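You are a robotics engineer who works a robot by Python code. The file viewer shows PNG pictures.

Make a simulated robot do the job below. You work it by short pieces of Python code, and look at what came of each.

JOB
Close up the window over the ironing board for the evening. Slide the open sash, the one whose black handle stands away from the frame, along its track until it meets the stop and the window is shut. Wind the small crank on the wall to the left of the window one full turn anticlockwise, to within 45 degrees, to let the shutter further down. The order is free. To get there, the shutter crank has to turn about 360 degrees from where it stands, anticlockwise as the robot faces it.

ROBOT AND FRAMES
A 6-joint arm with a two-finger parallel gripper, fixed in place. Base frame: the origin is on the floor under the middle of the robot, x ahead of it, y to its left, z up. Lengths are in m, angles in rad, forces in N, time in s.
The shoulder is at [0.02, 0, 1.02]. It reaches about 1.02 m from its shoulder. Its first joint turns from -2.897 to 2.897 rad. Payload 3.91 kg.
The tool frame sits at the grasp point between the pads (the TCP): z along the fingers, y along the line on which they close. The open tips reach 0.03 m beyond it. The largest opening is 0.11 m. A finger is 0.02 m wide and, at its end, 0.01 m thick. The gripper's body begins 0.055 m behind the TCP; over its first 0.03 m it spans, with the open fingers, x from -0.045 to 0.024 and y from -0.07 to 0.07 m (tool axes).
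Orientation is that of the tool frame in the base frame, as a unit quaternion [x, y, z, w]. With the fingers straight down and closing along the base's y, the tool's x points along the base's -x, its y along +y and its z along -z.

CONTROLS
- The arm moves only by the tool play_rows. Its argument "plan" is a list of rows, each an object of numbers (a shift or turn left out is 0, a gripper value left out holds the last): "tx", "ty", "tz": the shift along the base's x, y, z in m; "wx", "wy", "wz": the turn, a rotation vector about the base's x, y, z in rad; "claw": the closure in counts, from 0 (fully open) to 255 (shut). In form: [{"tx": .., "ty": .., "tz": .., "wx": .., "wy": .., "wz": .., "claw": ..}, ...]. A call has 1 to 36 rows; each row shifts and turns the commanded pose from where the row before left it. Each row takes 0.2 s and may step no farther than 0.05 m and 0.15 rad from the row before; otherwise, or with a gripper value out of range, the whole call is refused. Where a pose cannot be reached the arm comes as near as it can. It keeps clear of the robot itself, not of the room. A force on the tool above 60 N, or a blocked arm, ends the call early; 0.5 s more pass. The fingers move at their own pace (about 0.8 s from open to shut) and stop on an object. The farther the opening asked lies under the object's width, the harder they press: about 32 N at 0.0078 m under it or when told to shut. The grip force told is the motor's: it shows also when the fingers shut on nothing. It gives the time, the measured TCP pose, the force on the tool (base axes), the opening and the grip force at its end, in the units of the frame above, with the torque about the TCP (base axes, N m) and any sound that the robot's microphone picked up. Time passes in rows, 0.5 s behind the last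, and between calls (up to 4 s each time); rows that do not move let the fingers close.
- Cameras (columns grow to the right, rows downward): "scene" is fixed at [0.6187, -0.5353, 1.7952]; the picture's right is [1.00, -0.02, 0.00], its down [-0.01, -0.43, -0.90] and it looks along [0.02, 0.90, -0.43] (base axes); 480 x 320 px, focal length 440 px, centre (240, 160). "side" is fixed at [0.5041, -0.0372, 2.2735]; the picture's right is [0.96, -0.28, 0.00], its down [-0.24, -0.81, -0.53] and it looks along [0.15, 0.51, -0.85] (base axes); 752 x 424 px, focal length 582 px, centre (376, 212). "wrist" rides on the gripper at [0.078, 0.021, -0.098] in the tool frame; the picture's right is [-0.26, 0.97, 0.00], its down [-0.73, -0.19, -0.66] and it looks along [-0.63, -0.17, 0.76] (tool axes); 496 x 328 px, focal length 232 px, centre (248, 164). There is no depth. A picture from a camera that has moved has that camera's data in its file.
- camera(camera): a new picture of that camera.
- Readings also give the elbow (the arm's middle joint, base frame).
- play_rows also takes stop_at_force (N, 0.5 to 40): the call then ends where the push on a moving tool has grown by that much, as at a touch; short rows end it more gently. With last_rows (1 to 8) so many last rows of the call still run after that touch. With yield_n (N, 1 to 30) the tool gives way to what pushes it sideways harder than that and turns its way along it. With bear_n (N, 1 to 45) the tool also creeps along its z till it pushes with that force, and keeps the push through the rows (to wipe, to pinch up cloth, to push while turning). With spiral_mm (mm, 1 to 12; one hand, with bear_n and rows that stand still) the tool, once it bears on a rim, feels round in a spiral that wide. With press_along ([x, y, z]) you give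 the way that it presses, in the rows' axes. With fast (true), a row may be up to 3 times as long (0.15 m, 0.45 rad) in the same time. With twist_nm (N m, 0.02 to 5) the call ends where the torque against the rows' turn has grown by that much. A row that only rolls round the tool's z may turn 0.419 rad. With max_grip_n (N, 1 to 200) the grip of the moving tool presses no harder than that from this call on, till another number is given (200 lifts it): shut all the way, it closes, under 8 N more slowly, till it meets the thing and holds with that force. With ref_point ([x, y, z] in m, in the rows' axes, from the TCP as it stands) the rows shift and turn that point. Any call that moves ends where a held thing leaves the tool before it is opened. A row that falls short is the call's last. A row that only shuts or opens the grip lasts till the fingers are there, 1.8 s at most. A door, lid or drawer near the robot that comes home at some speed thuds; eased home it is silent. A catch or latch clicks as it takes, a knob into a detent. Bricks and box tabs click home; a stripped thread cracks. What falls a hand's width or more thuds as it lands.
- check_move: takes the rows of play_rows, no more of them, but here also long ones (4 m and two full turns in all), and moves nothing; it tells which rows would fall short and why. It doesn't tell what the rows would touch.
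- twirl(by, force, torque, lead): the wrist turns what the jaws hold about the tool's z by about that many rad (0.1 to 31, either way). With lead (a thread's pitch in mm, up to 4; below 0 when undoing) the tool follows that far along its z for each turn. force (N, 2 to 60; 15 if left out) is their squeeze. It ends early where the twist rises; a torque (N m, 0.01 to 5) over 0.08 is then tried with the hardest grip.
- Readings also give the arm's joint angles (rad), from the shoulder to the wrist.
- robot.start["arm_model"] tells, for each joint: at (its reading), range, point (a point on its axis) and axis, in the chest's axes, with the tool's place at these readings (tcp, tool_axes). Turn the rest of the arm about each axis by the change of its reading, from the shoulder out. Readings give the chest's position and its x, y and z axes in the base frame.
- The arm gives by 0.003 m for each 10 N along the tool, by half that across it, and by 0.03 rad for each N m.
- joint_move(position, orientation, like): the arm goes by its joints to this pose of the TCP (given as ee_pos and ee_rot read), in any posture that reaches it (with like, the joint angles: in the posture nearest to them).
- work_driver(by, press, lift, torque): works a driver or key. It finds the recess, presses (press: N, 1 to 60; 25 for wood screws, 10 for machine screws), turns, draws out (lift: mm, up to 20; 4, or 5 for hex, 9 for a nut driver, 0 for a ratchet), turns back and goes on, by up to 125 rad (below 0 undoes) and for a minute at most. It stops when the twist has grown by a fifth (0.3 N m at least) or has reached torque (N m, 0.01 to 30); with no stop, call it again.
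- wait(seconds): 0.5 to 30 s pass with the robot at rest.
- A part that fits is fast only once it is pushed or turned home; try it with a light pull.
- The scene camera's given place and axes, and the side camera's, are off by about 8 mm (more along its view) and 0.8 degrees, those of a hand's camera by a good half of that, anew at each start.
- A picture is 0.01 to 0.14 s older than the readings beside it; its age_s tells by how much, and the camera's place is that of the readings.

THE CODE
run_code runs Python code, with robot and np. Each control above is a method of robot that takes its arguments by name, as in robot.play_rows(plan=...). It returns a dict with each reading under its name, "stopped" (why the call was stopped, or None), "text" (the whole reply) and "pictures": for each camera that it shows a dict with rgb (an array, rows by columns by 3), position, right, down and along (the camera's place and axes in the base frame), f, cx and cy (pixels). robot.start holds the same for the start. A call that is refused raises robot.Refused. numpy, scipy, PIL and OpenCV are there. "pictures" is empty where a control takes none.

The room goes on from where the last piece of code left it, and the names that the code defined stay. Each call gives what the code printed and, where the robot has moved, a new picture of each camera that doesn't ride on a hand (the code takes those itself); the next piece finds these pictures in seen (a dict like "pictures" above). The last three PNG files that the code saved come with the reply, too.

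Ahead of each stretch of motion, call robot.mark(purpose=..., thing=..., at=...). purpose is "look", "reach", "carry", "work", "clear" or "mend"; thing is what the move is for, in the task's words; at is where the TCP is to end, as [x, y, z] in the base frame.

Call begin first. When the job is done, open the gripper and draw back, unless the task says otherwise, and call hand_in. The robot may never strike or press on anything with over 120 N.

Request:
begin()

```text
The code runs in /workdir/runs/start0.
time: 0.0
ee_pos: [0.3196, 0.0733, 1.2765]
ee_rot: [0.0, 1.0, 0.0, 0.0]
wrist_force: [0.0, 0.3, 0.5]
wrist_torque: [-0.01, 0.01, 0.03]
gripper_width: 0.1101
finger_force: 0.1
joint angles: [-0.241, -0.147, 0.0, 1.517, 0.0, 1.77, 0.241]
elbow: [-0.0683, -0.0229, 1.4322]
chest position: [-0.0, -0.0002, 1.0206]
chest axes: [[1.0, 0.0, 0.0], [0.0, 1.0, 0.0], [0.0, 0.0, 1.0]]
at 0 s; pictures: scene, side
```

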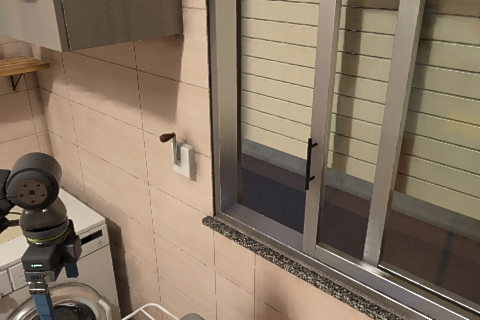

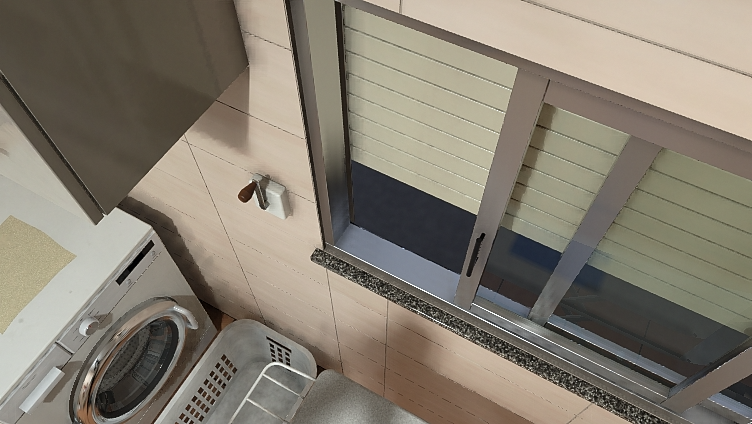

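```python
from PIL import Image
import json
s=robot.start
print(s.keys())
print(s['arm_model'])
for k,p in s['pictures'].items():
    print(k,{a:(b if a!='rgb' else b.shape) for a,b in p.items()})
P0=s['pictures']
def crop(p,box,sc,name):
    im=Image.fromarray(p['rgb'] if isinstance(p,dict) else p).crop(box)
    im=im.resize((im.width*sc,im.height*sc),Image.BICUBIC); im.save(name)
crop(P0['scene'],(0,0,480,320),3,'a.png')
crop(P0['side'],(0,0,752,424),2,'b.png')
w=robot.camera(camera='wrist')
print({a:(b if a!='rgb' else b.shape) for a,b in w['pictures']['wrist'].items()})
crop(w['pictures']['wrist'],(0,0,496,328),2,'c.png')
```

```text
dict_keys(['stopped', 'text', 'time', 'ee_pos', 'ee_rot', 'wrist_force', 'wrist_torque', 'gripper_width', 'finger_force', 'joint angles', 'elbow', 'chest position', 'chest axes', 'pictures', 'arm_model'])
{'at': [-0.24138, -0.14608, 0.0, 1.51739, 0.0, 1.77029, 0.24138], 'range': [[-2.86234, 2.86234], [-1.46608, 2.05949], [0.0, 0.0], [0.03491, 2.6529], [-2.86234, 2.86234], [-2.00713, 2.00713], [-3.00197, 3.00197]], 'point': [[0.02, 0.0, -0.17], [0.02, 0.0, 0.0], [0.0022, -0.0044, 0.1247], [-0.0682, -0.0217, 0.4112], [0.0594, 0.0097, 0.4071], [0.3183, 0.0734, 0.461], [0.3183, 0.0734, 0.391]], 'axis': [[0.0, 0.0, -1.0], [-0.239, 0.971, 0.0], [0.0, 0.0, 0.0], [-0.239, 0.971, 0.0], [0.9518, 0.2343, 0.1982], [-0.239, 0.971, 0.0], [0.0001, 0.0, -1.0]], 'slides': [False, False, False, False, False, False, False], 'tcp': [0.3183, 0.0734, 0.256], 'tool_axes': [[-1.0, 0.0, -0.0001], [0.0, 1.0, 0.0], [0.0001, 0.0, -1.0]]}
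scene {'position': array([ 0.6187, -0.5353,  1.7952]), 'right': array([ 0.9998, -0.0199,  0.    ]), 'down': array([-0.0085, -0.4259, -0.9047]), 'along': array([ 0.018 ,  0.9045, -0.426 ]), 'f': 439.6, 'cx': 240.0, 'cy': 160.0, 'age_s': 0.042, 'rgb': (320, 480, 3)}
wrist {'position': array([0.2406, 0.0939, 1.3734]), 'right': array([2.567e-01, 9.665e-01, 3.000e-04]), 'down': array([ 0.7295, -0.194 ,  0.6559]), 'along': array([ 0.634 , -0.1681, -0.7549]), 'f': 231.7, 'cx': 248.0, 'cy': 164.0, 'age_s': 0.05, 'rgb': (328, 496, 3)}
side {'position': array([ 0.5041, -0.0372,  2.2735]), 'right': array([ 0.9601, -0.2798,  0.    ]), 'down': array([-0.2369, -0.8128, -0.5323]), 'along': array([ 0.1489,  0.511 , -0.8466]), 'f': 582.5, 'cx': 376.0, 'cy': 212.0, 'age_s': 0.035, 'rgb': (424, 752, 3)}
{'position': array([0.2406, 0.0939, 1.3734]), 'right': array([2.567e-01, 9.665e-01, 3.000e-04]), 'down': array([ 0.7295, -0.194 ,  0.6559]), 'along': array([ 0.634 , -0.1681, -0.7549]), 'f': 231.7, 'cx': 248.0, 'cy': 164.0, 'age_s': 0.05, 'rgb': (328, 496, 3)}
at 0 s; pictures: a.png, b.png, c.png
```

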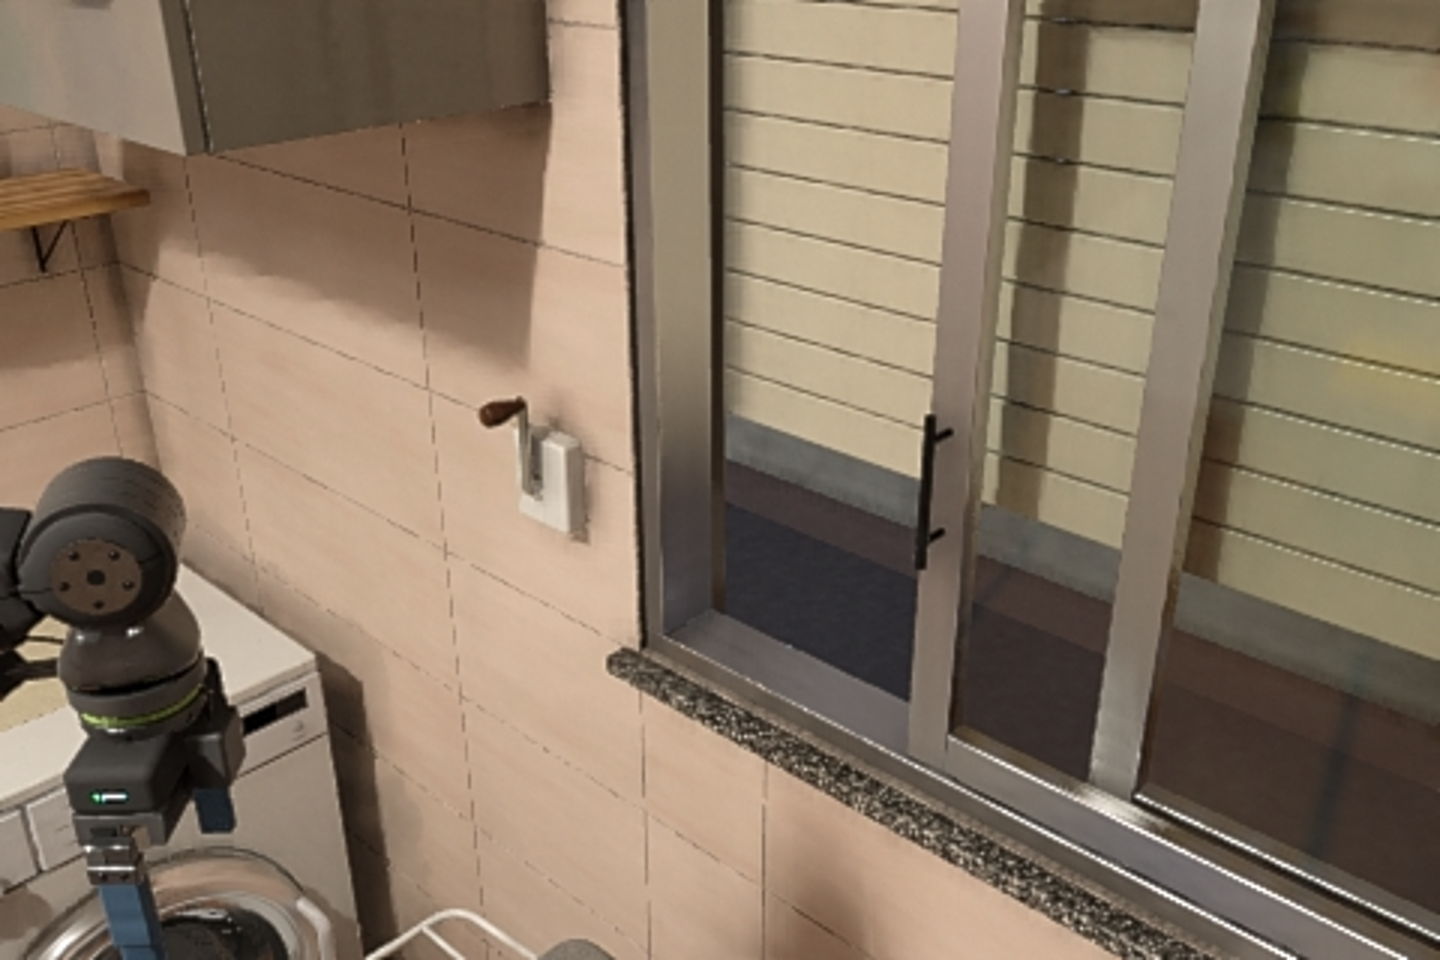

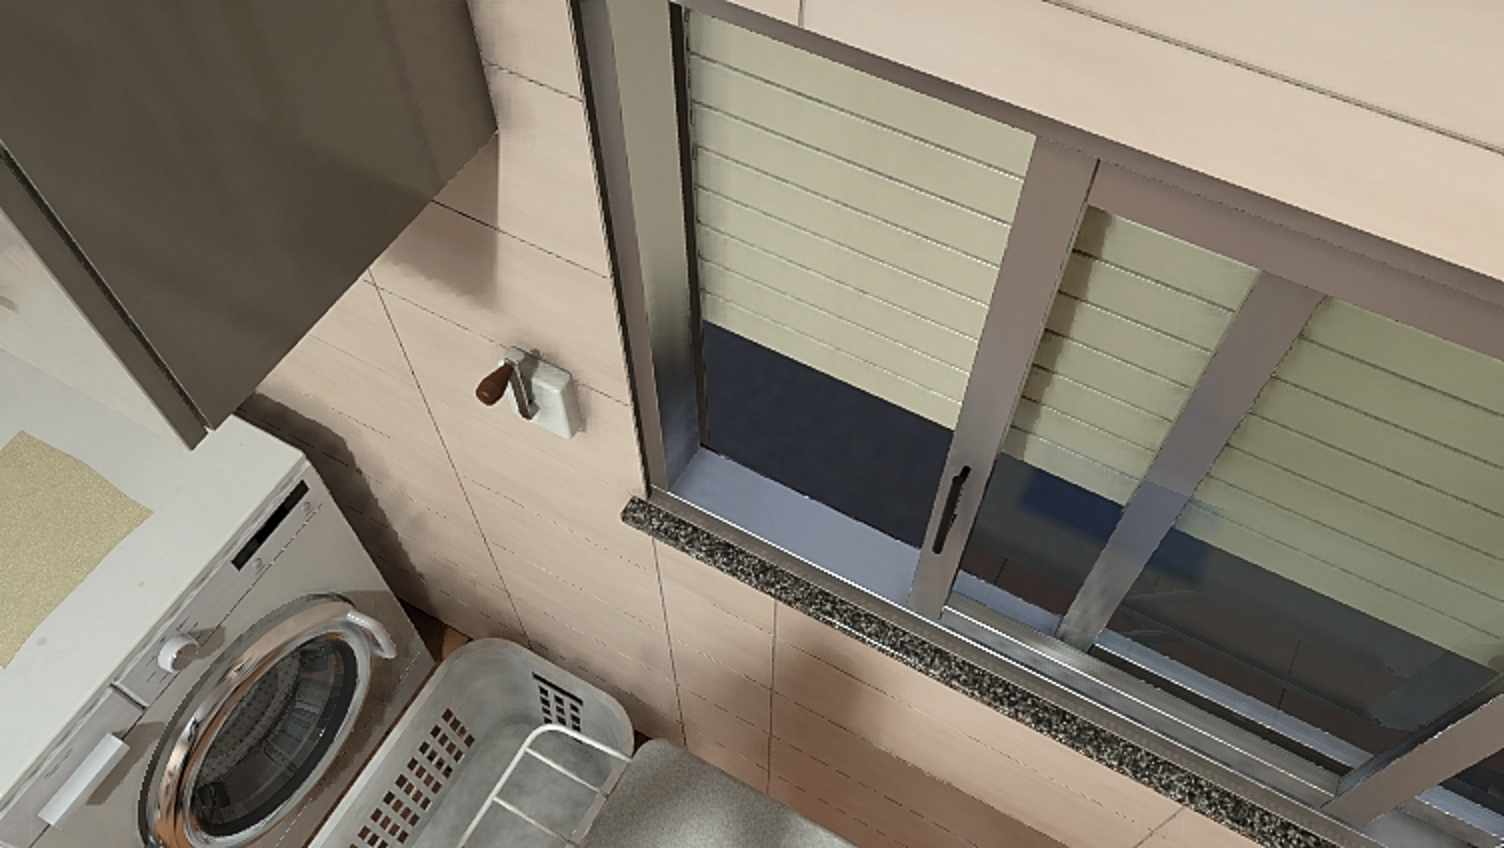

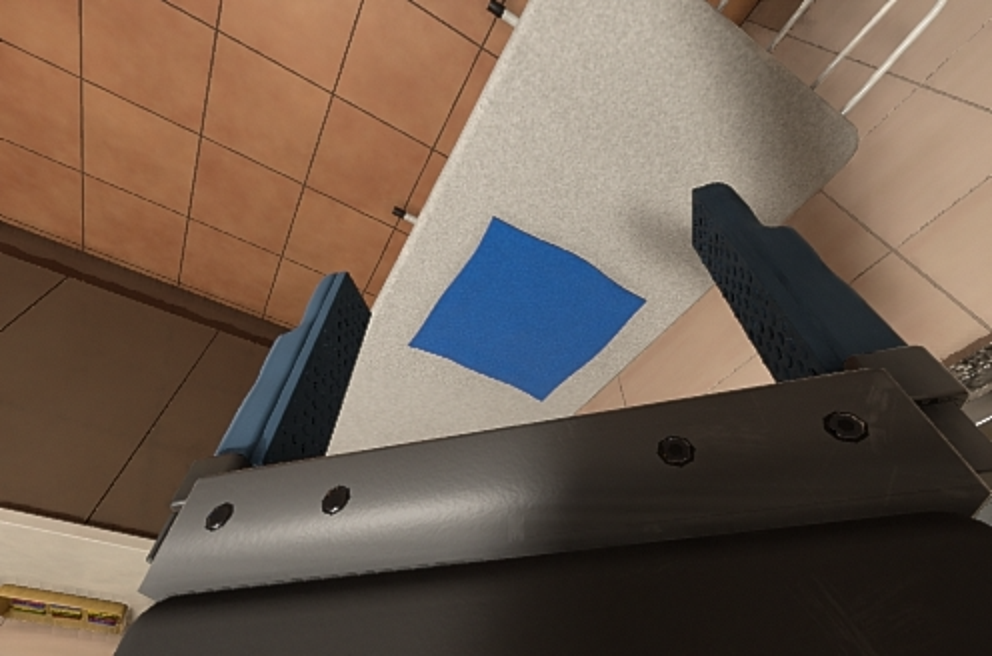

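```python
from PIL import ImageDraw
def gcrop(p,box,sc,step=10):
    im=Image.fromarray(p['rgb'] if isinstance(p,dict) else p).crop(box)
    im=im.resize((im.width*sc,im.height*sc),Image.BICUBIC)
    d=ImageDraw.Draw(im)
    for x in range((box[0]//step+1)*step,box[2],step):
        X=(x-box[0])*sc; d.line([(X,0),(X,8)],fill=(0,255,0)); d.text((X+2,8),str(x),fill=(0,255,0))
    for y in range((box[1]//step+1)*step,box[3],step):
        Y=(y-box[1])*sc; d.line([(0,Y),(8,Y)],fill=(0,255,0)); d.text((10,Y-4),str(y),fill=(0,255,0))
    return im
def hcat(ims,name):
    W=sum(i.width for i in ims);H=max(i.height for i in ims)
    o=Image.new('RGB',(W,H));x=0
    for i in ims:o.paste(i,(x,0));x+=i.width
    o.save(name)
def avgcam(c,n=6):
    ps=[robot.camera(camera=c)['pictures'][c] for i in range(n)]
    p=dict(ps[0]); p['rgb']=np.mean([q['rgb'].astype(float) for q in ps],0).round().astype(np.uint8); return p
A0={c:avgcam(c) for c in ['scene','side']}
hcat([gcrop(A0['scene'],(150,125,210,185),12),gcrop(A0['side'],(232,165,292,225),12)],'a.png')
hcat([gcrop(A0['scene'],(285,130,345,195),12),gcrop(A0['side'],(450,222,510,287),12)],'b.png')
hcat([gcrop(A0['scene'],(195,190,255,250),12),gcrop(A0['side'],(305,215,365,275),12)],'c.png')
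```

```text
at 0 s; pictures: a.png, b.png, c.png
```

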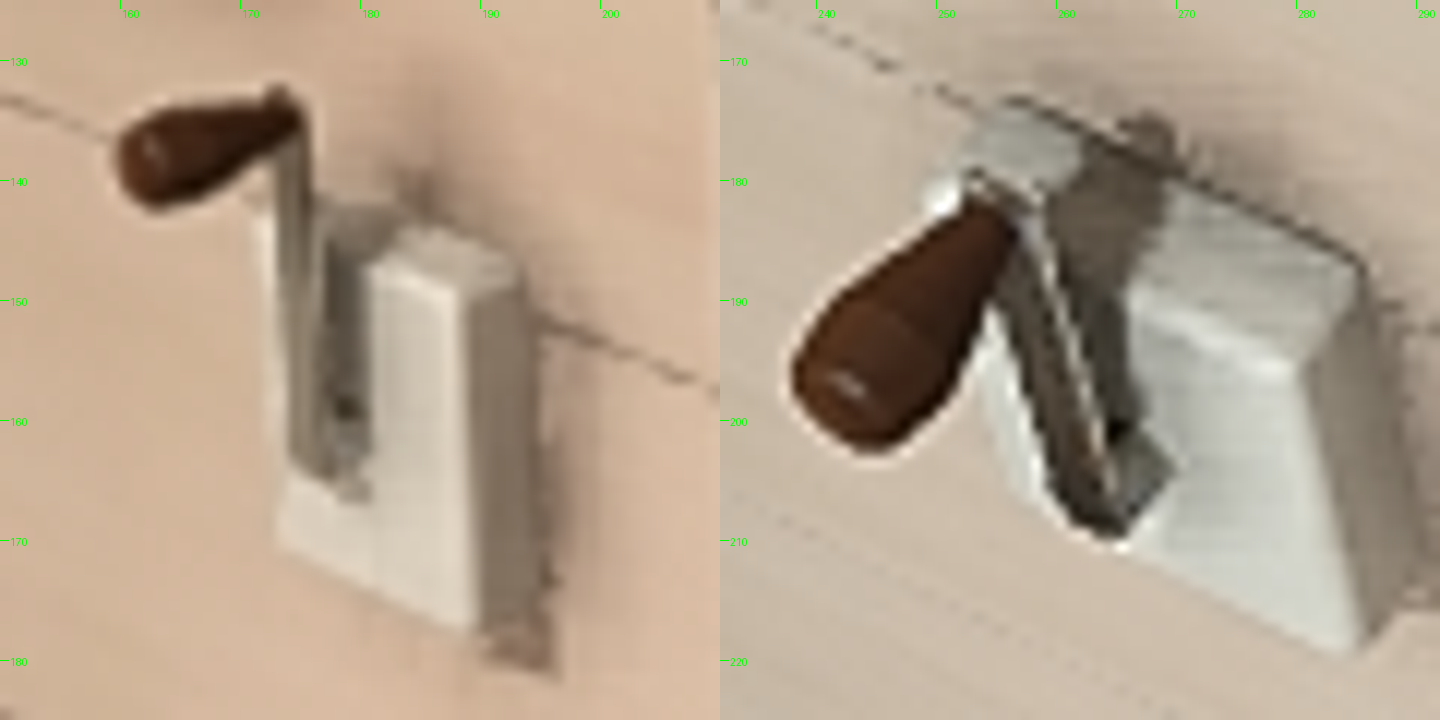

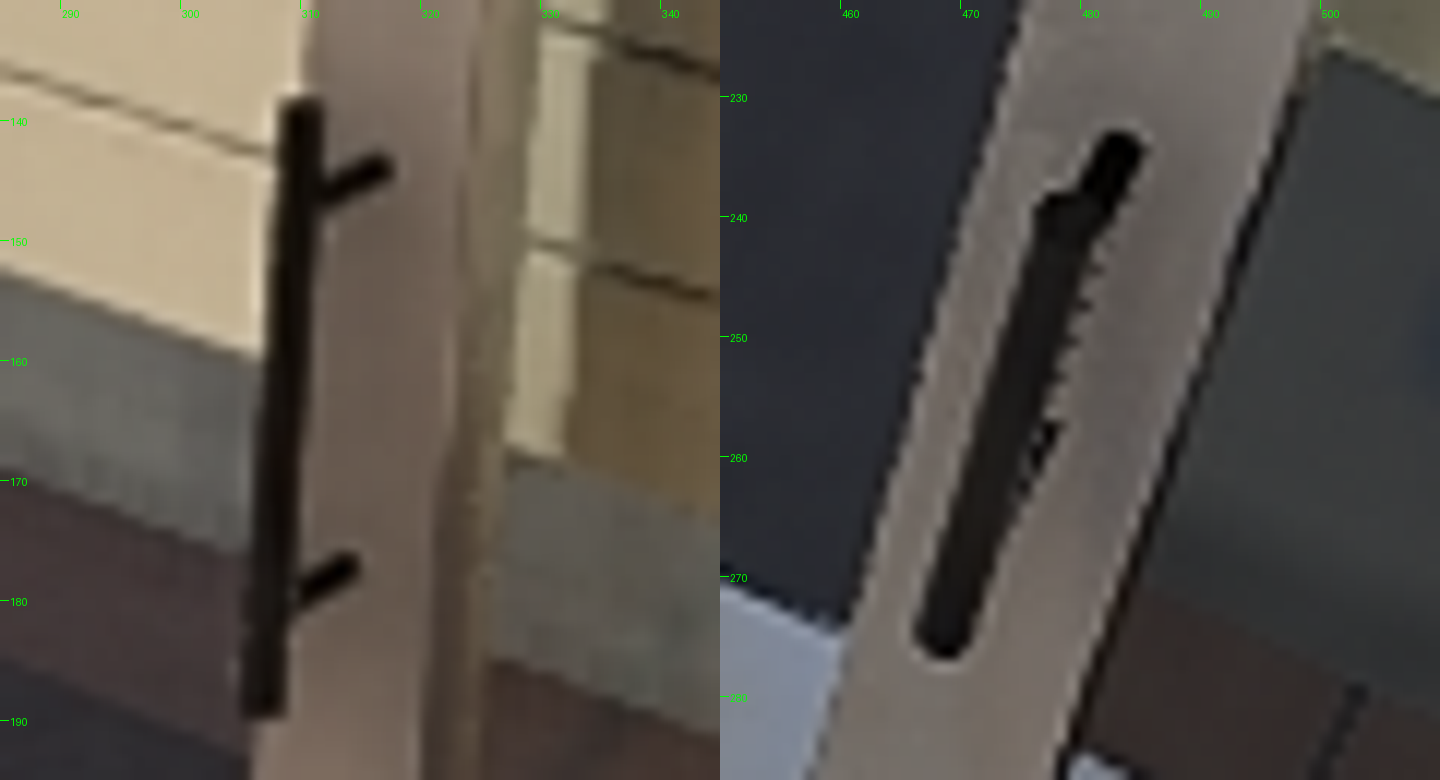

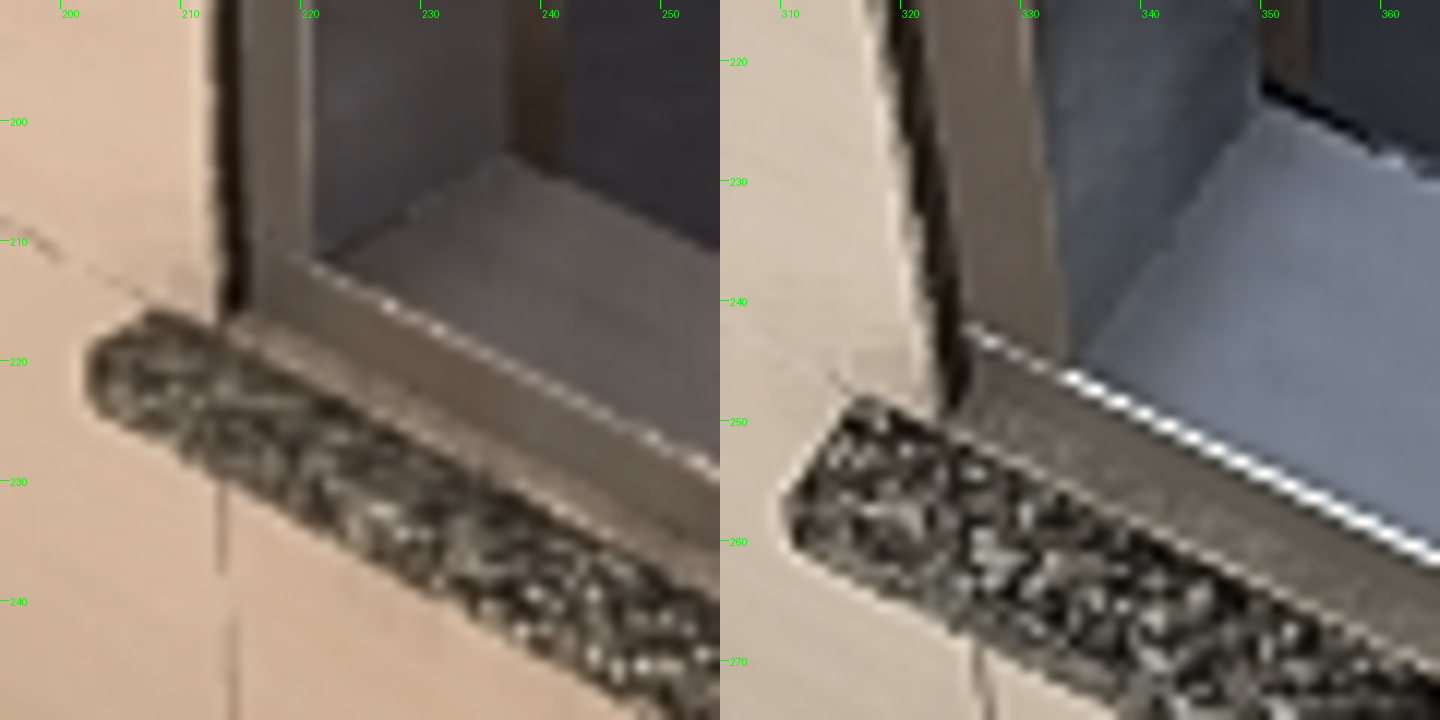

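```python
np.set_printoptions(precision=4,suppress=True,linewidth=150)
def ray(p,uv):
    d=np.array(p['along'])+np.array(p['right'])*(uv[0]-p['cx'])/p['f']+np.array(p['down'])*(uv[1]-p['cy'])/p['f']
    return np.array(p['position']),d/np.linalg.norm(d)
def proj(p,X):
    d=np.array(X)-p['position']; z=d@p['along']
    return np.array([p['cx']+p['f']*(d@p['right'])/z,p['cy']+p['f']*(d@p['down'])/z])
def tri(obs):
    A=np.zeros((3,3));b=np.zeros(3)
    for p,uv in obs:
        o,d=ray(p,uv);M=np.eye(3)-np.outer(d,d);A+=M;b+=M@o
    X=np.linalg.solve(A,b)
    return X,[np.round(proj(p,X)-uv,1) for p,uv in obs]
sc,sd=A0['scene'],A0['side']
pts={'knob_ball':((163.5,138.7),(244.6,196.0)),
'knob_root':((173.5,134.7),(254.3,183.8)),
'arm_bottom':((176,164.5),(263.3,208.5)),
'box_tr_front':((188.5,149.3),(280,195.5)),
'box_br_front':((189.6,177.5),(285.3,219.8)),
'box_tr_back':((193.3,147.3),(285.5,187)),
'box_tl_front':((171.3,143.5),(249.5,181.5)),
'h_top':((310,138.5),(478.7,240)),
'h_bot':((306.8,189.3),(468.5,275)),
'post_top_root':((316.5,144),(483.3,234.5)),
'post_bot_root':((313.8,177),(476.5,258.5)),
'sill_l_back':((208,215.8),(316.8,248)),
'sill_l_front':((202.2,219.5),(310.3,256.5)),
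'jamb_in_bot':((221,212),(334,246)),
'jamb_out_bot':((237,202.7),(350,223.5)),
'frame_bl':((213.5,217),(324,250)),
}
T={}
for k,(a,b) in pts.items():
    X,e=tri([(sc,a),(sd,b)]);T[k]=X;print(k,X,e)
crop(A0['scene'],(200,160,480,320),5,'a.png')
crop(A0['side'],(300,200,752,424),3,'b.png')
```

```text
knob_ball [0.4263 0.6544 1.3066] [array([ 2.4, -0.3]), array([-3.2,  1.5])]
knob_root [0.4516 0.6762 1.3099] [array([ 1.8, -0.3]), array([-2.5,  1.1])]
arm_bottom [0.4533 0.6797 1.2106] [array([ 2. , -0.3]), array([-2.7,  1.2])]
box_tr_front [0.4953 0.6627 1.2685] [array([ 1.9, -0.3]), array([-2.6,  1.1])]
box_br_front [0.4938 0.6612 1.1749] [array([ 1.8, -0.3]), array([-2.3,  1.1])]
box_tr_back [0.5093 0.6813 1.2671] [array([ 2.3, -0.4]), array([-3.1,  1.4])]
box_tl_front [0.4388 0.7184 1.2642] [array([ 2.4, -0.3]), array([-3.2,  1.4])]
h_top [0.7992 0.3762 1.4193] [array([ 2.2, -0.6]), array([-2.9,  1. ])]
h_bot [0.7995 0.3744 1.2897] [array([ 1.8, -0.4]), array([-2.3,  0.8])]
post_top_root [0.8186 0.3946 1.3978] [array([ 2.1, -0.6]), array([-2.7,  1. ])]
post_bot_root [0.818  0.392  1.3134] [array([ 2.1, -0.5]), array([-2.6,  0.9])]
sill_l_back [0.5483 0.6426 1.0489] [array([ 2.2, -0.4]), array([-2.7,  1.2])]
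sill_l_front [0.5297 0.6267 1.0453] [array([ 1.8, -0.3]), array([-2.2,  1. ])]
jamb_in_bot [0.5886 0.6226 1.0745] [array([ 1.7, -0.3]), array([-2.2,  1. ])]
jamb_out_bot [0.6391 0.6681 1.0802] [array([ 1.9, -0.4]), array([-2.4,  1. ])]
frame_bl [0.5648 0.6317 1.0509] [array([ 1.8, -0.3]), array([-2.2,  1. ])]
at 0 s; pictures: a.png, b.png
```

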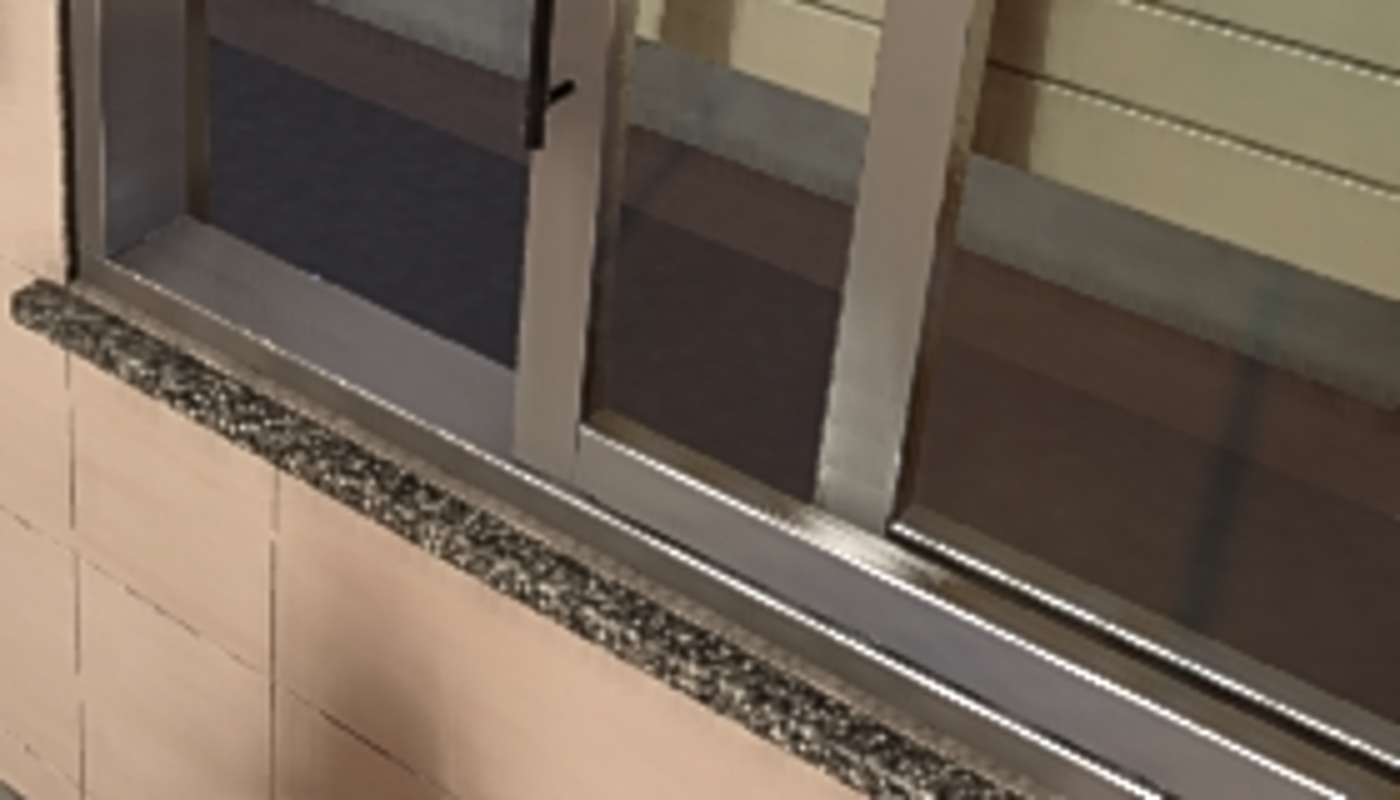

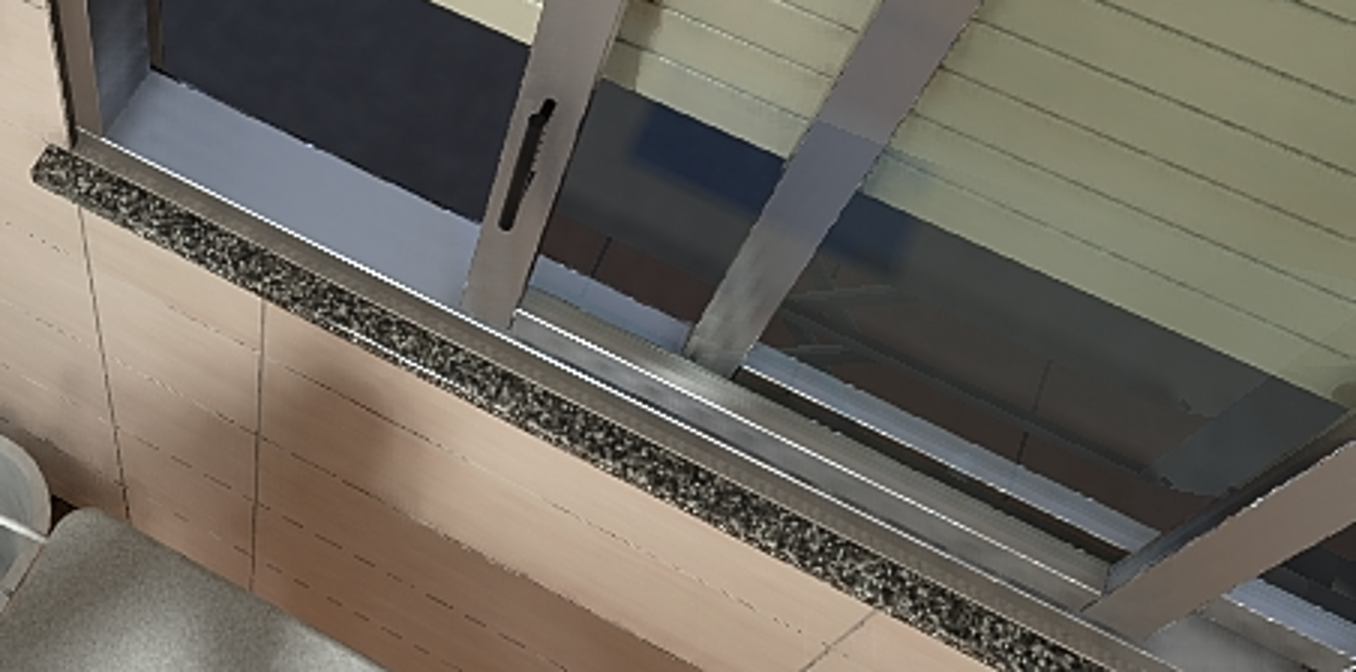

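```python
from scipy.ndimage import map_coordinates
def fitline(p,a,b,w=2.5,mode='bright',n=80):
    g=p['rgb'].astype(float).mean(2)
    a=np.array(a,float);b=np.array(b,float);t=(b-a)/np.linalg.norm(b-a);nn=np.array([-t[1],t[0]])
    o=np.arange(-w,w+.01,.1);Q=[]
    for s_ in np.linspace(0,1,n):
        c=a+(b-a)*s_
        v=np.mean([map_coordinates(g,[(c[1]+k*t[1]+o*nn[1])-.5,(c[0]+k*t[0]+o*nn[0])-.5],order=3,mode='nearest') for k in (-1,0,1)],0)
        if mode=='bright':i=v.argmax()
        elif mode=='dark':i=v.argmin()
        else:i=np.abs(np.gradient(v)).argmax()
        Q.append(c+o[i]*nn)
    Q=np.array(Q);m=np.ones(len(Q),bool)
    for it in range(5):
        c=Q[m].mean(0);u,s_,vt=np.linalg.svd(Q[m]-c);r=(Q-c)@vt[1];m=np.abs(r)<max(.3,2*r[m].std())
    d=vt[0]
    return c+d*((a-c)@d),c+d*((b-c)@d),r[m].std(),m.mean()
def onz(p,uv,z):
    o,d=ray(p,uv);return o+d*(z-o[2])/d[2]
L1=fitline(sc,(223,213),(428,318));L2=fitline(sd,(336,247),(636.7,394.3))
print(L1,L2)
for p,L in((sc,L1),(sd,L2)):
    a=onz(p,L[0],1.075);b=onz(p,L[1],1.075);print(a,b,np.degrees(np.arctan2(*(b-a)[[1,0]])))
def pn(p,L):
    n=np.cross(ray(p,L[0])[1],ray(p,L[1])[1]);return n/np.linalg.norm(n)
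d=np.cross(pn(sc,L1),pn(sd,L2));print(d/np.linalg.norm(d))
# more lines
lines={'scene':[('h',(223,213),(428,318),'bright'),('h',(243,18),(315,25.5),'dark'),('h',(412,63),(478,73),'dark'),('h',(243,107),(305,124),'dark'),('v',(319,3),(311.3,130),'edge'),('v',(399,3),(364,255),'edge'),('v',(206.5,3),(214,212),'dark'),('v',(134,44),(160,310),'dark'),('h',(75,53),(205,88),'dark')],
'side':[('h',(336,247),(636.7,394.3),'bright'),('h',(525,1),(750,75.5),'dark'),('h',(355,161),(472,213),'edge'),('v',(287,3),(324,245),'dark'),('v',(517,70),(460,272),'edge'),('v',(629,137),(532,313),'edge'),('v',(186,137),(263,320),'dark')]}
LF={}
for c in lines:
    LF[c]=[]
    for k,a,b,m in lines[c]:
        L=fitline(A0[c],a,b,mode=m);n=pn(A0[c],L);LF[c].append((k,L))
        print(c,k,L,np.degrees(np.arcsin(n[2])) if k=='v' else np.degrees(np.arctan(-n[0]/n[1])))
```

```text
(array([222.9469, 213.1035]), array([427.8888, 318.2168]), np.float64(0.0566836158277018), np.float64(1.0)) (array([335.8717, 247.2603]), array([636.1771, 395.3604]), np.float64(0.045356505595591144), np.float64(1.0))
[0.5894 0.6135 1.075 ] [1.0425 0.1764 1.075 ] -43.96887831998281
[0.5974 0.6189 1.075 ] [1.0987 0.1166 1.075 ] -45.05265418790612
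[-0.6974  0.7161 -0.0279]
scene h (array([222.9469, 213.1035]), array([427.8888, 318.2168]), np.float64(0.0566836158277018), np.float64(1.0)) -43.9688783199828
scene h (array([243.0738,  17.3697]), array([314.9663,  25.7877]), np.float64(0.1106869236755677), np.float64(1.0)) -42.77250601834124
scene h (array([412.024,  62.841]), array([478.0311,  72.7935]), np.float64(0.1206183632469048), np.float64(0.9625)) -42.267572846653955
scene h (array([243.196 , 106.3243]), array([304.9328, 124.2316]), np.float64(0.08595884993006994), np.float64(1.0)) -43.90272844046841
scene v (array([319.3979,   3.0272]), array([310.7087, 129.9595]), np.float64(0.1870739551263704), np.float64(0.9125)) -0.2583516112573115
scene v (array([399.1735,   3.0245]), array([363.6448, 254.9499]), np.float64(0.16945865543783248), np.float64(0.8625)) -0.2810083082001083
scene v (array([207.7818,   2.9579]), array([214.6446, 211.9788]), np.float64(0.12282594459862174), np.float64(1.0)) -0.19764499232557642
scene v (array([134.0859,  43.9911]), array([161.6245, 309.8317]), np.float64(0.19766162710389668), np.float64(0.9)) -0.1508368414204016
scene h (array([75.0573, 52.7914]), array([204.8805,  88.4352]), np.float64(0.08867533262485673), np.float64(1.0)) -43.73997156975518
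side h (array([335.8717, 247.2603]), array([636.1771, 395.3604]), np.float64(0.045356505595591144), np.float64(1.0)) -45.05265418790612
side h (array([524.9972,   1.0084]), array([749.7969,  76.108 ]), np.float64(0.0569085318855488), np.float64(0.9625)) -45.02340582609475
side h (array([354.9973, 161.006 ]), array([471.9874, 213.0283]), np.float64(0.038376667925324216), np.float64(1.0)) -45.057988465340294
side v (array([286.3904,   3.0955]), array([324.265 , 244.9585]), np.float64(0.16409195877579877), np.float64(0.875)) -0.03515128830351584
side v (array([517.6247,  70.1737]), array([461.4009, 272.3895]), np.float64(0.10143896647916884), np.float64(1.0)) -0.027820817019697314
side v (array([629.6447, 137.3665]), array([530.339 , 312.0558]), np.float64(0.19972442118207917), np.float64(0.7625)) -0.20852332135784638
side v (array([185.3946, 137.2602]), array([263.7896, 319.6606]), np.float64(0.062486473644741546), np.float64(0.9875)) 0.08233786670290388
at 0 s; pictures: none, as the robot has not moved
```

```python
from scipy.spatial.transform import Rotation as Ro
from scipy.optimize import least_squares
box=(10,230,100,320);S=10
im=gcrop(sc,box,S);d=ImageDraw.Draw(im)
tcp=np.array(s['ee_pos'])
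for sy in(-1,1):
  for y in(.055,.065):
    for x in(-.01,.01):
        uv=proj(sc,tcp+[x,sy*y,-.03]);print(x,sy*y,uv)
        X,Y=(uv-box[:2])*S;d.ellipse([X-3,Y-3,X+3,Y+3],outline=(255,0,0))
im.save('a.png')
```

```text
-0.01 -0.055 [ 46.9784 318.7681]
0.01 -0.055 [ 59.1271 318.5872]
-0.01 -0.065 [ 44.6746 323.3638]
0.01 -0.065 [ 56.977  323.1784]
-0.01 0.055 [ 68.9994 274.8387]
0.01 0.055 [ 79.68   274.6987]
-0.01 0.065 [ 70.7418 271.3628]
0.01 0.065 [ 81.3064 271.2257]
at 0 s; pictures: a.png
```

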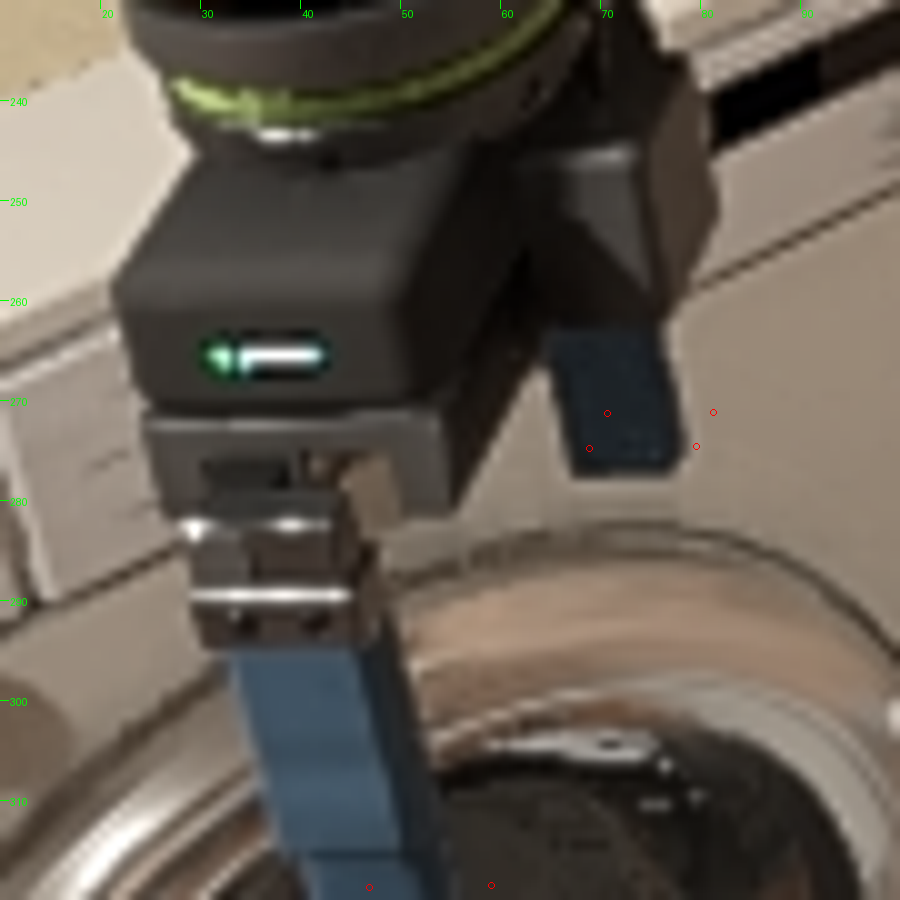

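```python
def adj(p,x):
    R=Ro.from_rotvec(x[:3]).as_matrix();q=dict(p)
    for k in('right','down','along'):q[k]=R@p[k]
    q['position']=p['position']+x[3:6];return q
known=[('scene',tcp+[-.01,.055,-.03],(67.3,277.7)),('scene',tcp+[.01,.055,-.03],(77.5,277.6))]
keys=list(pts)
def res(x):
    C={'scene':adj(sc,x[:6]),'side':adj(sd,x[6:12])};th=x[12];r=[]
    for o in(0,6): r+=list(x[o:o+3]/np.radians(.5))+list(x[o+3:o+6]/.006)
    h=np.array([np.cos(th),np.sin(th),0])
    for c in LF:
        for k,L in LF[c]:
            n=pn(C[c],L);r.append((n[2] if k=='v' else n@h)/.0015)
    for k in keys:
        a,b=pts[k];o1,d1=ray(C['scene'],a);o2,d2=ray(C['side'],b);n=np.cross(d1,d2);r.append((o1-o2)@n/np.linalg.norm(n)/.0015)
    for c,X,uv in known:r+=list((proj(C[c],X)-uv)/.7)
    return np.array(r)
sol=least_squares(res,np.r_[np.zeros(12),-np.pi/4]);x=sol.x
print(np.degrees(x[:3]),x[3:6],np.degrees(x[6:9]),x[9:12],np.degrees(x[12]),sol.cost)
cov=np.linalg.inv(sol.jac.T@sol.jac);print(np.degrees(np.sqrt(cov[12,12])))
xcal=x.copy()
C={'scene':adj(sc,x[:6]),'side':adj(sd,x[6:12])}
th=x[12];U=np.array([np.cos(th),np.sin(th),0]);N=np.array([-np.sin(th),np.cos(th),0]);Z=np.array([0,0,1.])
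def W(X):return np.array([X@U,X@N,X[2]])
def B(u,n,z):return u*U+n*N+z*Z
pts.update({'sash_bl':((303,250.5),(455,302)),'cab_corner':((183.5,33.5),(249,65.5)),'cab_front':((63,51.5),(96,224.5))})
for k,(a,b) in pts.items():
    X,e=tri([(C['scene'],a),(C['side'],b)]);T[k]=X;print(k,X,W(X),e)
```

```text
[ 0.2586  0.2044 -0.3563] [ 0.0009 -0.0007 -0.0003] [ 0.1922 -0.0153  0.3684] [-0.0018 -0.0006 -0.0004] -44.76486118408957 8.301031115937718
0.29235868788550323
knob_ball [0.4268 0.6554 1.3121] [-0.1585  0.7659  1.3121] [array([ 0.2, -0. ]), array([-0.3,  0.1])]
knob_root [0.452  0.6775 1.3153] [-0.1562  0.7993  1.3153] [array([-0.4,  0.1]), array([ 0.5, -0.2])]
arm_bottom [0.4535 0.6816 1.2159] [-0.158   0.8033  1.2159] [array([-0.,  0.]), array([0., 0.])]
box_tr_front [0.4955 0.665  1.2731] [-0.1165  0.821   1.2731] [array([-0.2,  0. ]), array([ 0.2, -0.1])]
box_br_front [0.4939 0.6639 1.1795] [-0.1169  0.8191  1.1795] [array([-0.2,  0. ]), array([ 0.3, -0.1])]
box_tr_back [0.5094 0.6839 1.2714] [-0.1199  0.8443  1.2714] [array([ 0.2, -0. ]), array([-0.3,  0.1])]
box_tl_front [0.4391 0.7198 1.2697] [-0.1951  0.8203  1.2697] [array([ 0.2, -0. ]), array([-0.3,  0.1])]
h_top [0.8007 0.3816 1.4188] [0.2998 0.8348 1.4188] [array([ 0.1, -0. ]), array([-0.1,  0. ])]
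h_bot [0.8008 0.3804 1.2886] [0.3007 0.834  1.2886] [array([-0.1,  0. ]), array([ 0.1, -0. ])]
post_top_root [0.8203 0.4004 1.397 ] [0.3004 0.8619 1.397 ] [array([-0.,  0.]), array([ 0.1, -0. ])]
post_bot_root [0.8196 0.3981 1.3122] [0.3015 0.8598 1.3122] [array([ 0.1, -0. ]), array([-0.1,  0.1])]
sill_l_back [0.5481 0.6468 1.0523] [-0.0663  0.8452  1.0523] [array([ 0.3, -0.1]), array([-0.4,  0.2])]
sill_l_front [0.5295 0.6306 1.0491] [-0.0681  0.8205  1.0491] [array([-0.,  0.]), array([-0.,  0.])]
jamb_in_bot [0.5885 0.6272 1.0772] [-0.0238  0.8597  1.0772] [array([-0.1,  0. ]), array([ 0.1, -0. ])]
jamb_out_bot [0.6391 0.6736 1.0821] [-0.0206  0.9283  1.0821] [array([0., 0.]), array([-0.,  0.])]
frame_bl [0.5646 0.636  1.054 ] [-0.047   0.8491  1.054 ] [array([-0.,  0.]), array([0., 0.])]
sash_bl [0.8092 0.4125 1.0868] [0.284  0.8627 1.0868] [array([ 0.3, -0. ]), array([-0.3,  0.1])]
cab_corner [0.4971 0.6975 1.6027] [-0.1382  0.8453  1.6027] [array([-0.1,  0. ]), array([ 0.1, -0. ])]
cab_front [0.2526 0.454  1.6042] [-0.1404  0.5002  1.6042] [array([-0.8, -0. ]), array([ 1.1, -0.5])]
at 0 s; pictures: none, as the robot has not moved
```

```python
am=s['arm_model'];q0=np.array(am['at']);chest=np.array(s['chest position'])
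def fk(q,allp=False):
    R=np.eye(3);t=np.zeros(3);P=[]
    for i in range(7):
        a=np.array(am['axis'][i]);p=np.array(am['point'][i]);P.append(R@p+t+chest)
        if np.linalg.norm(a)<.5:continue
        Ri=Ro.from_rotvec(a/np.linalg.norm(a)*(q[i]-q0[i])).as_matrix()
        t=t+R@(p-Ri@p);R=R@Ri
    X=R@np.array(am['tcp'])+t+chest;Rt=R@np.array(am['tool_axes']).T
    return (X,Rt,P) if allp else (X,Rt)
def ik(X,Rt,qi):
    idx=[0,1,3,4,5,6]
    def f(v):
        q=np.zeros(7);q[idx]=v;a,b=fk(q)
        return np.r_[a-X,.3*Ro.from_matrix(b@Rt.T).as_rotvec()]
    r=least_squares(f,np.array(qi)[idx]);q=np.zeros(7);q[idx]=r.x;return q,r.cost
def Rtool(pitch):
    z=N*np.cos(pitch)+Z*np.sin(pitch);y=-U;x=np.cross(y,z);return np.c_[x,y,z]
Rh=Rtool(np.radians(15));Rc=Rtool(0);print(Rh)
q=np.array([-.3,.3,0,1.3,-.8,-.7,.8])
for name,X,R in [('pre',B(.3,.72,1.325),Rh),('grasp',B(.3,.818,1.35),Rh)]+[('slide',B(u,.818,1.35),Rh) for u in(.2,.1,0)]+[('back',B(0,.70,1.32),Rtool(.15)),('prec',B(-.157,.68,1.314),Rc)]+[('cr%d'%a,B(-.157-.089*np.sin(np.radians(a)),.755,1.225+.089*np.cos(np.radians(a))),Rc) for a in range(0,361,45)]:
    q,c=ik(X,R,q);P=fk(q,True)[2];print(name,q,round(c,8),'elbow',W(P[3]),'wrist',W(P[5]))
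    if name=='pre':qpre=q.copy()
for t in np.linspace(0,1,11):
    X,R,P=fk(q0+(qpre-q0)*t,True);print(W(X),W(R[:,2]),W(P[3]))
```

```text
[[ 0.1823 -0.71    0.6802]
 [ 0.1838  0.7042  0.6858]
 [-0.9659 -0.      0.2588]]
pre [-0.2774  0.5658  0.      1.232  -0.8201 -0.7041  0.8295] 0.0 elbow [0.1123 0.1882 1.3913] wrist [0.3   0.522 1.272]
grasp [-0.3491  0.7718  0.      0.8379 -0.9531 -0.5295  1.0035] 0.0 elbow [0.1301 0.2595 1.3425] wrist [0.3   0.62  1.297]
slide [-0.4923  0.6747  0.      0.9976 -0.6784 -0.4676  0.7028] 0.0 elbow [0.0843 0.2424 1.3674] wrist [0.2   0.62  1.297]
slide [-0.6492  0.6199  0.      1.0842 -0.3388 -0.4188  0.348 ] 0.0 elbow [0.0451 0.2314 1.3799] wrist [0.1   0.62  1.297]
slide [-0.8132  0.6055  0.      1.1065  0.0582 -0.4036 -0.0596] 0.0 elbow [0.0093 0.2283 1.383 ] wrist [0.    0.62  1.297]
back [-0.8192  0.3285  0.      1.5198  0.0707 -0.4284 -0.0687] 0.0 elbow [0.0112 0.121  1.4279] wrist [0.     0.4973 1.2894]
prec [-1.1453  0.3288  0.      1.4547  1.0543 -0.4121 -1.0159] 0.0 elbow [-0.023   0.1144  1.4278] wrist [-0.157  0.475  1.314]
cr0 [-1.0989  0.4923  0.      1.2321  1.1243 -0.3442 -1.1002] 0.0 elbow [-0.0381  0.1779  1.4049] wrist [-0.157  0.55   1.314]
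cr45 [-1.2015  0.5601  0.      1.1991  1.1659 -0.4507 -1.1264] 0.0 elbow [-0.0648  0.1951  1.3924] wrist [-0.2199  0.55    1.2879]
cr90 [-1.2416  0.6339  0.      1.2498  1.0057 -0.5436 -0.9331] 0.0 elbow [-0.0838  0.216   1.3768] wrist [-0.246  0.55   1.225]
cr135 [-1.2016  0.6776  0.      1.3533  0.7774 -0.6075 -0.6796] 0.0 elbow [-0.0818  0.2338  1.3667] wrist [-0.2199  0.55    1.1621]
cr180 [-1.0989  0.6672  0.      1.4487  0.5524 -0.6189 -0.4653] 0.0 elbow [-0.0576  0.2391  1.3691] wrist [-0.157  0.55   1.136]
cr225 [-0.9891  0.601   0.      1.481   0.392  -0.5455 -0.3396] 0.0 elbow [-0.0278  0.2225  1.384 ] wrist [-0.0941  0.55    1.1621]
cr270 [-0.942   0.5173  0.      1.4313  0.3946 -0.4059 -0.3654] 0.0 elbow [-0.0132  0.1935  1.4005] wrist [-0.068  0.55   1.225]
cr315 [-0.9891  0.472   0.      1.3285  0.726  -0.3031 -0.7029] 0.0 elbow [-0.0182  0.175   1.4084] wrist [-0.0941  0.55    1.288 ]
cr360 [-1.0989  0.4923  0.      1.2321  1.1243 -0.3442 -1.1002] 0.0 elbow [-0.0381  0.1779  1.4049] wrist [-0.157  0.55   1.314]
[0.1744 0.2761 1.2766] [ 0.0001  0.0001 -1.    ] [-0.033  -0.0636  1.4318]
[0.2256 0.3303 1.27  ] [ 0.1751  0.1312 -0.9758] [-0.0174 -0.0385  1.4372]
[0.2739 0.3837 1.2708] [ 0.3383  0.2597 -0.9045] [-0.0019 -0.0131  1.4405]
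[0.3159 0.4364 1.2781] [ 0.4733  0.3869 -0.7914] [0.0135 0.0126 1.4417]
[0.3487 0.4884 1.29  ] [ 0.5664  0.5127 -0.6453] [0.0288 0.0384 1.4408]
[0.3703 0.539  1.3042] [ 0.607   0.635  -0.4778] [0.0437 0.0641 1.4377]
[0.3791 0.5871 1.318 ] [ 0.5895  0.7492 -0.302 ] [0.0584 0.0898 1.4325]
[0.3752 0.6313 1.3289] [ 0.513   0.8484 -0.1306] [0.0726 0.1151 1.4252]
[0.3592 0.6695 1.3347] [0.3822 0.9238 0.0249] [0.0864 0.14   1.4159]
[0.3332 0.6997 1.3337] [0.2065 0.9659 0.1562] [0.0997 0.1644 1.4045]
[0.3   0.72  1.325] [-0.      0.9659  0.2588] [0.1123 0.1882 1.3913]
at 0 s; pictures: none, as the robot has not moved
```

```python
Xpre=B(.3,.72,1.325)
robot.mark(purpose='reach',thing='black handle of the open sash',at=B(.3,.818,1.35).tolist())
r=robot.joint_move(position=Xpre.tolist(),orientation=Ro.from_matrix(Rh).as_quat().tolist(),like=qpre.tolist())
print(r['text'])
w1=avgcam('wrist');print({a:b for a,b in w1.items() if a!='rgb'})
def show(p,box,S,marks,name=None,step=10):
    im=gcrop(p,box,S,step);d=ImageDraw.Draw(im)
    for X in marks:
        a,b=(proj(p,X)-box[:2])*S;d.ellipse([a-3,b-3,a+3,b+3],outline=(255,0,0))
    if name:im.save(name)
    return im
show(w1,(0,0,496,328),3,[T[k] for k in('h_top','h_bot','post_top_root','post_bot_root','knob_ball')],'a.png',20)
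r1=r
```

```text
Traceback (most recent call last):
  File "code8", line 4, in <module>
    r=robot.joint_move(position=Xpre.tolist(),orientation=Ro.from_matrix(Rh).as_quat().tolist(),like=qpre.tolist())
Refused: it found no way there; nothing moved
at 0 s; pictures: scene, side
```

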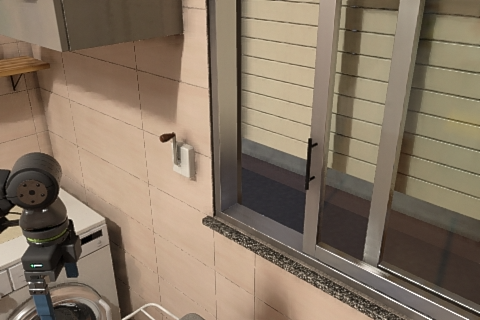

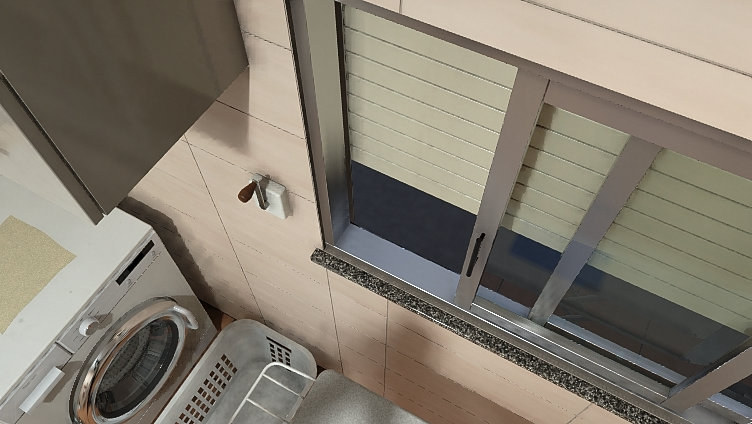

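```python
def rows_from(poses,X0,R0,claws=None):
    rows=[]
    for i,(X,R) in enumerate(poses):
        d=X-X0;w=Ro.from_matrix(R@R0.T).as_rotvec()
        row=dict(tx=float(d[0]),ty=float(d[1]),tz=float(d[2]),wx=float(w[0]),wy=float(w[1]),wz=float(w[2]))
        if claws is not None and claws[i] is not None:row['claw']=float(claws[i])
        rows.append(row);X0,R0=X,R
    return rows
def mx(rows):return max(np.linalg.norm([r.get(k,0) for k in('tx','ty','tz')]) for r in rows),max(np.linalg.norm([r.get(k,0) for k in('wx','wy','wz')]) for r in rows)
X0=np.array(s['ee_pos']);R0=Ro.from_quat(s['ee_rot']).as_matrix()
print(robot.check_move(plan=rows_from([(Xpre,Rh)],X0,R0)))
poses=[fk(q0+(qpre-q0)*t) for t in np.linspace(0,1,21)[1:]]
rows=rows_from(poses,X0,R0);print(mx(rows))
print(robot.check_move(plan=rows))
```

```text
{'stopped': None, 'text': 'every row is in reach', 'every row is in reach': '', 'pictures': {}}
(np.float64(0.03715009816263802), np.float64(0.11664009765593383))
{'stopped': None, 'text': 'every row is in reach', 'every row is in reach': '', 'pictures': {}}
at 0 s; pictures: scene, side
```

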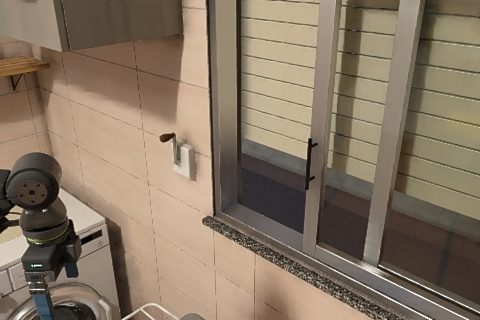

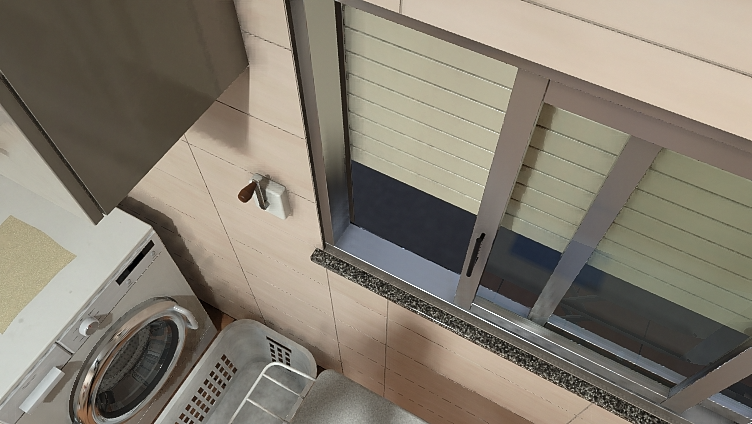

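```python
rest=[(B(.3,.818,1.35),Rh),(B(-.01,.818,1.35),Rh),(B(0,.70,1.32),Rtool(.15)),(B(-.157,.68,1.314),Rc)]+[(B(-.157-.089*np.sin(np.radians(a)),.755,1.225+.089*np.cos(np.radians(a))),Rc) for a in range(0,361,45)]
def ease(n,a=.2):
    t=np.linspace(0,1,2001);v=np.minimum(1,np.minimum(t,1-t)/a);S=np.cumsum(v);S=(S-S[0])/(S[-1]-S[0]);return np.interp(np.linspace(0,1,n+1)[1:],t,S)
poses=[fk(q0+(qpre-q0)*t) for t in ease(21)]
print(mx(rows_from(poses,X0,R0)))
print(robot.check_move(plan=rows_from(poses+rest,X0,R0))['text'])
print(robot.check_move(plan=rows_from([(Xpre,Rh)]+rest,X0,R0))['text'])
print([round((q0+(qpre-q0)*t)[5],3) for t in ease(21)])
```

```text
(np.float64(0.04283548176905817), np.float64(0.13302852580594654))
every row is in reach
would fall short: row 3, 4, 5, 6, 7, 8, 9, 10, 11, 12, 13, 14 (row 3: joint 4 at its end (1 is at the shoulder); short by 0.08 m and 0.017 rad; another posture of the arm reaches the last pose)
[np.float64(1.753), np.float64(1.7), np.float64(1.612), np.float64(1.489), np.float64(1.342), np.float64(1.195), np.float64(1.048), np.float64(0.901), np.float64(0.753), np.float64(0.606), np.float64(0.459), np.float64(0.311), np.float64(0.164), np.float64(0.017), np.float64(-0.13), np.float64(-0.278), np.float64(-0.424), np.float64(-0.547), np.float64(-0.634), np.float64(-0.687), np.float64(-0.704)]
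at 0 s; pictures: scene, side
```

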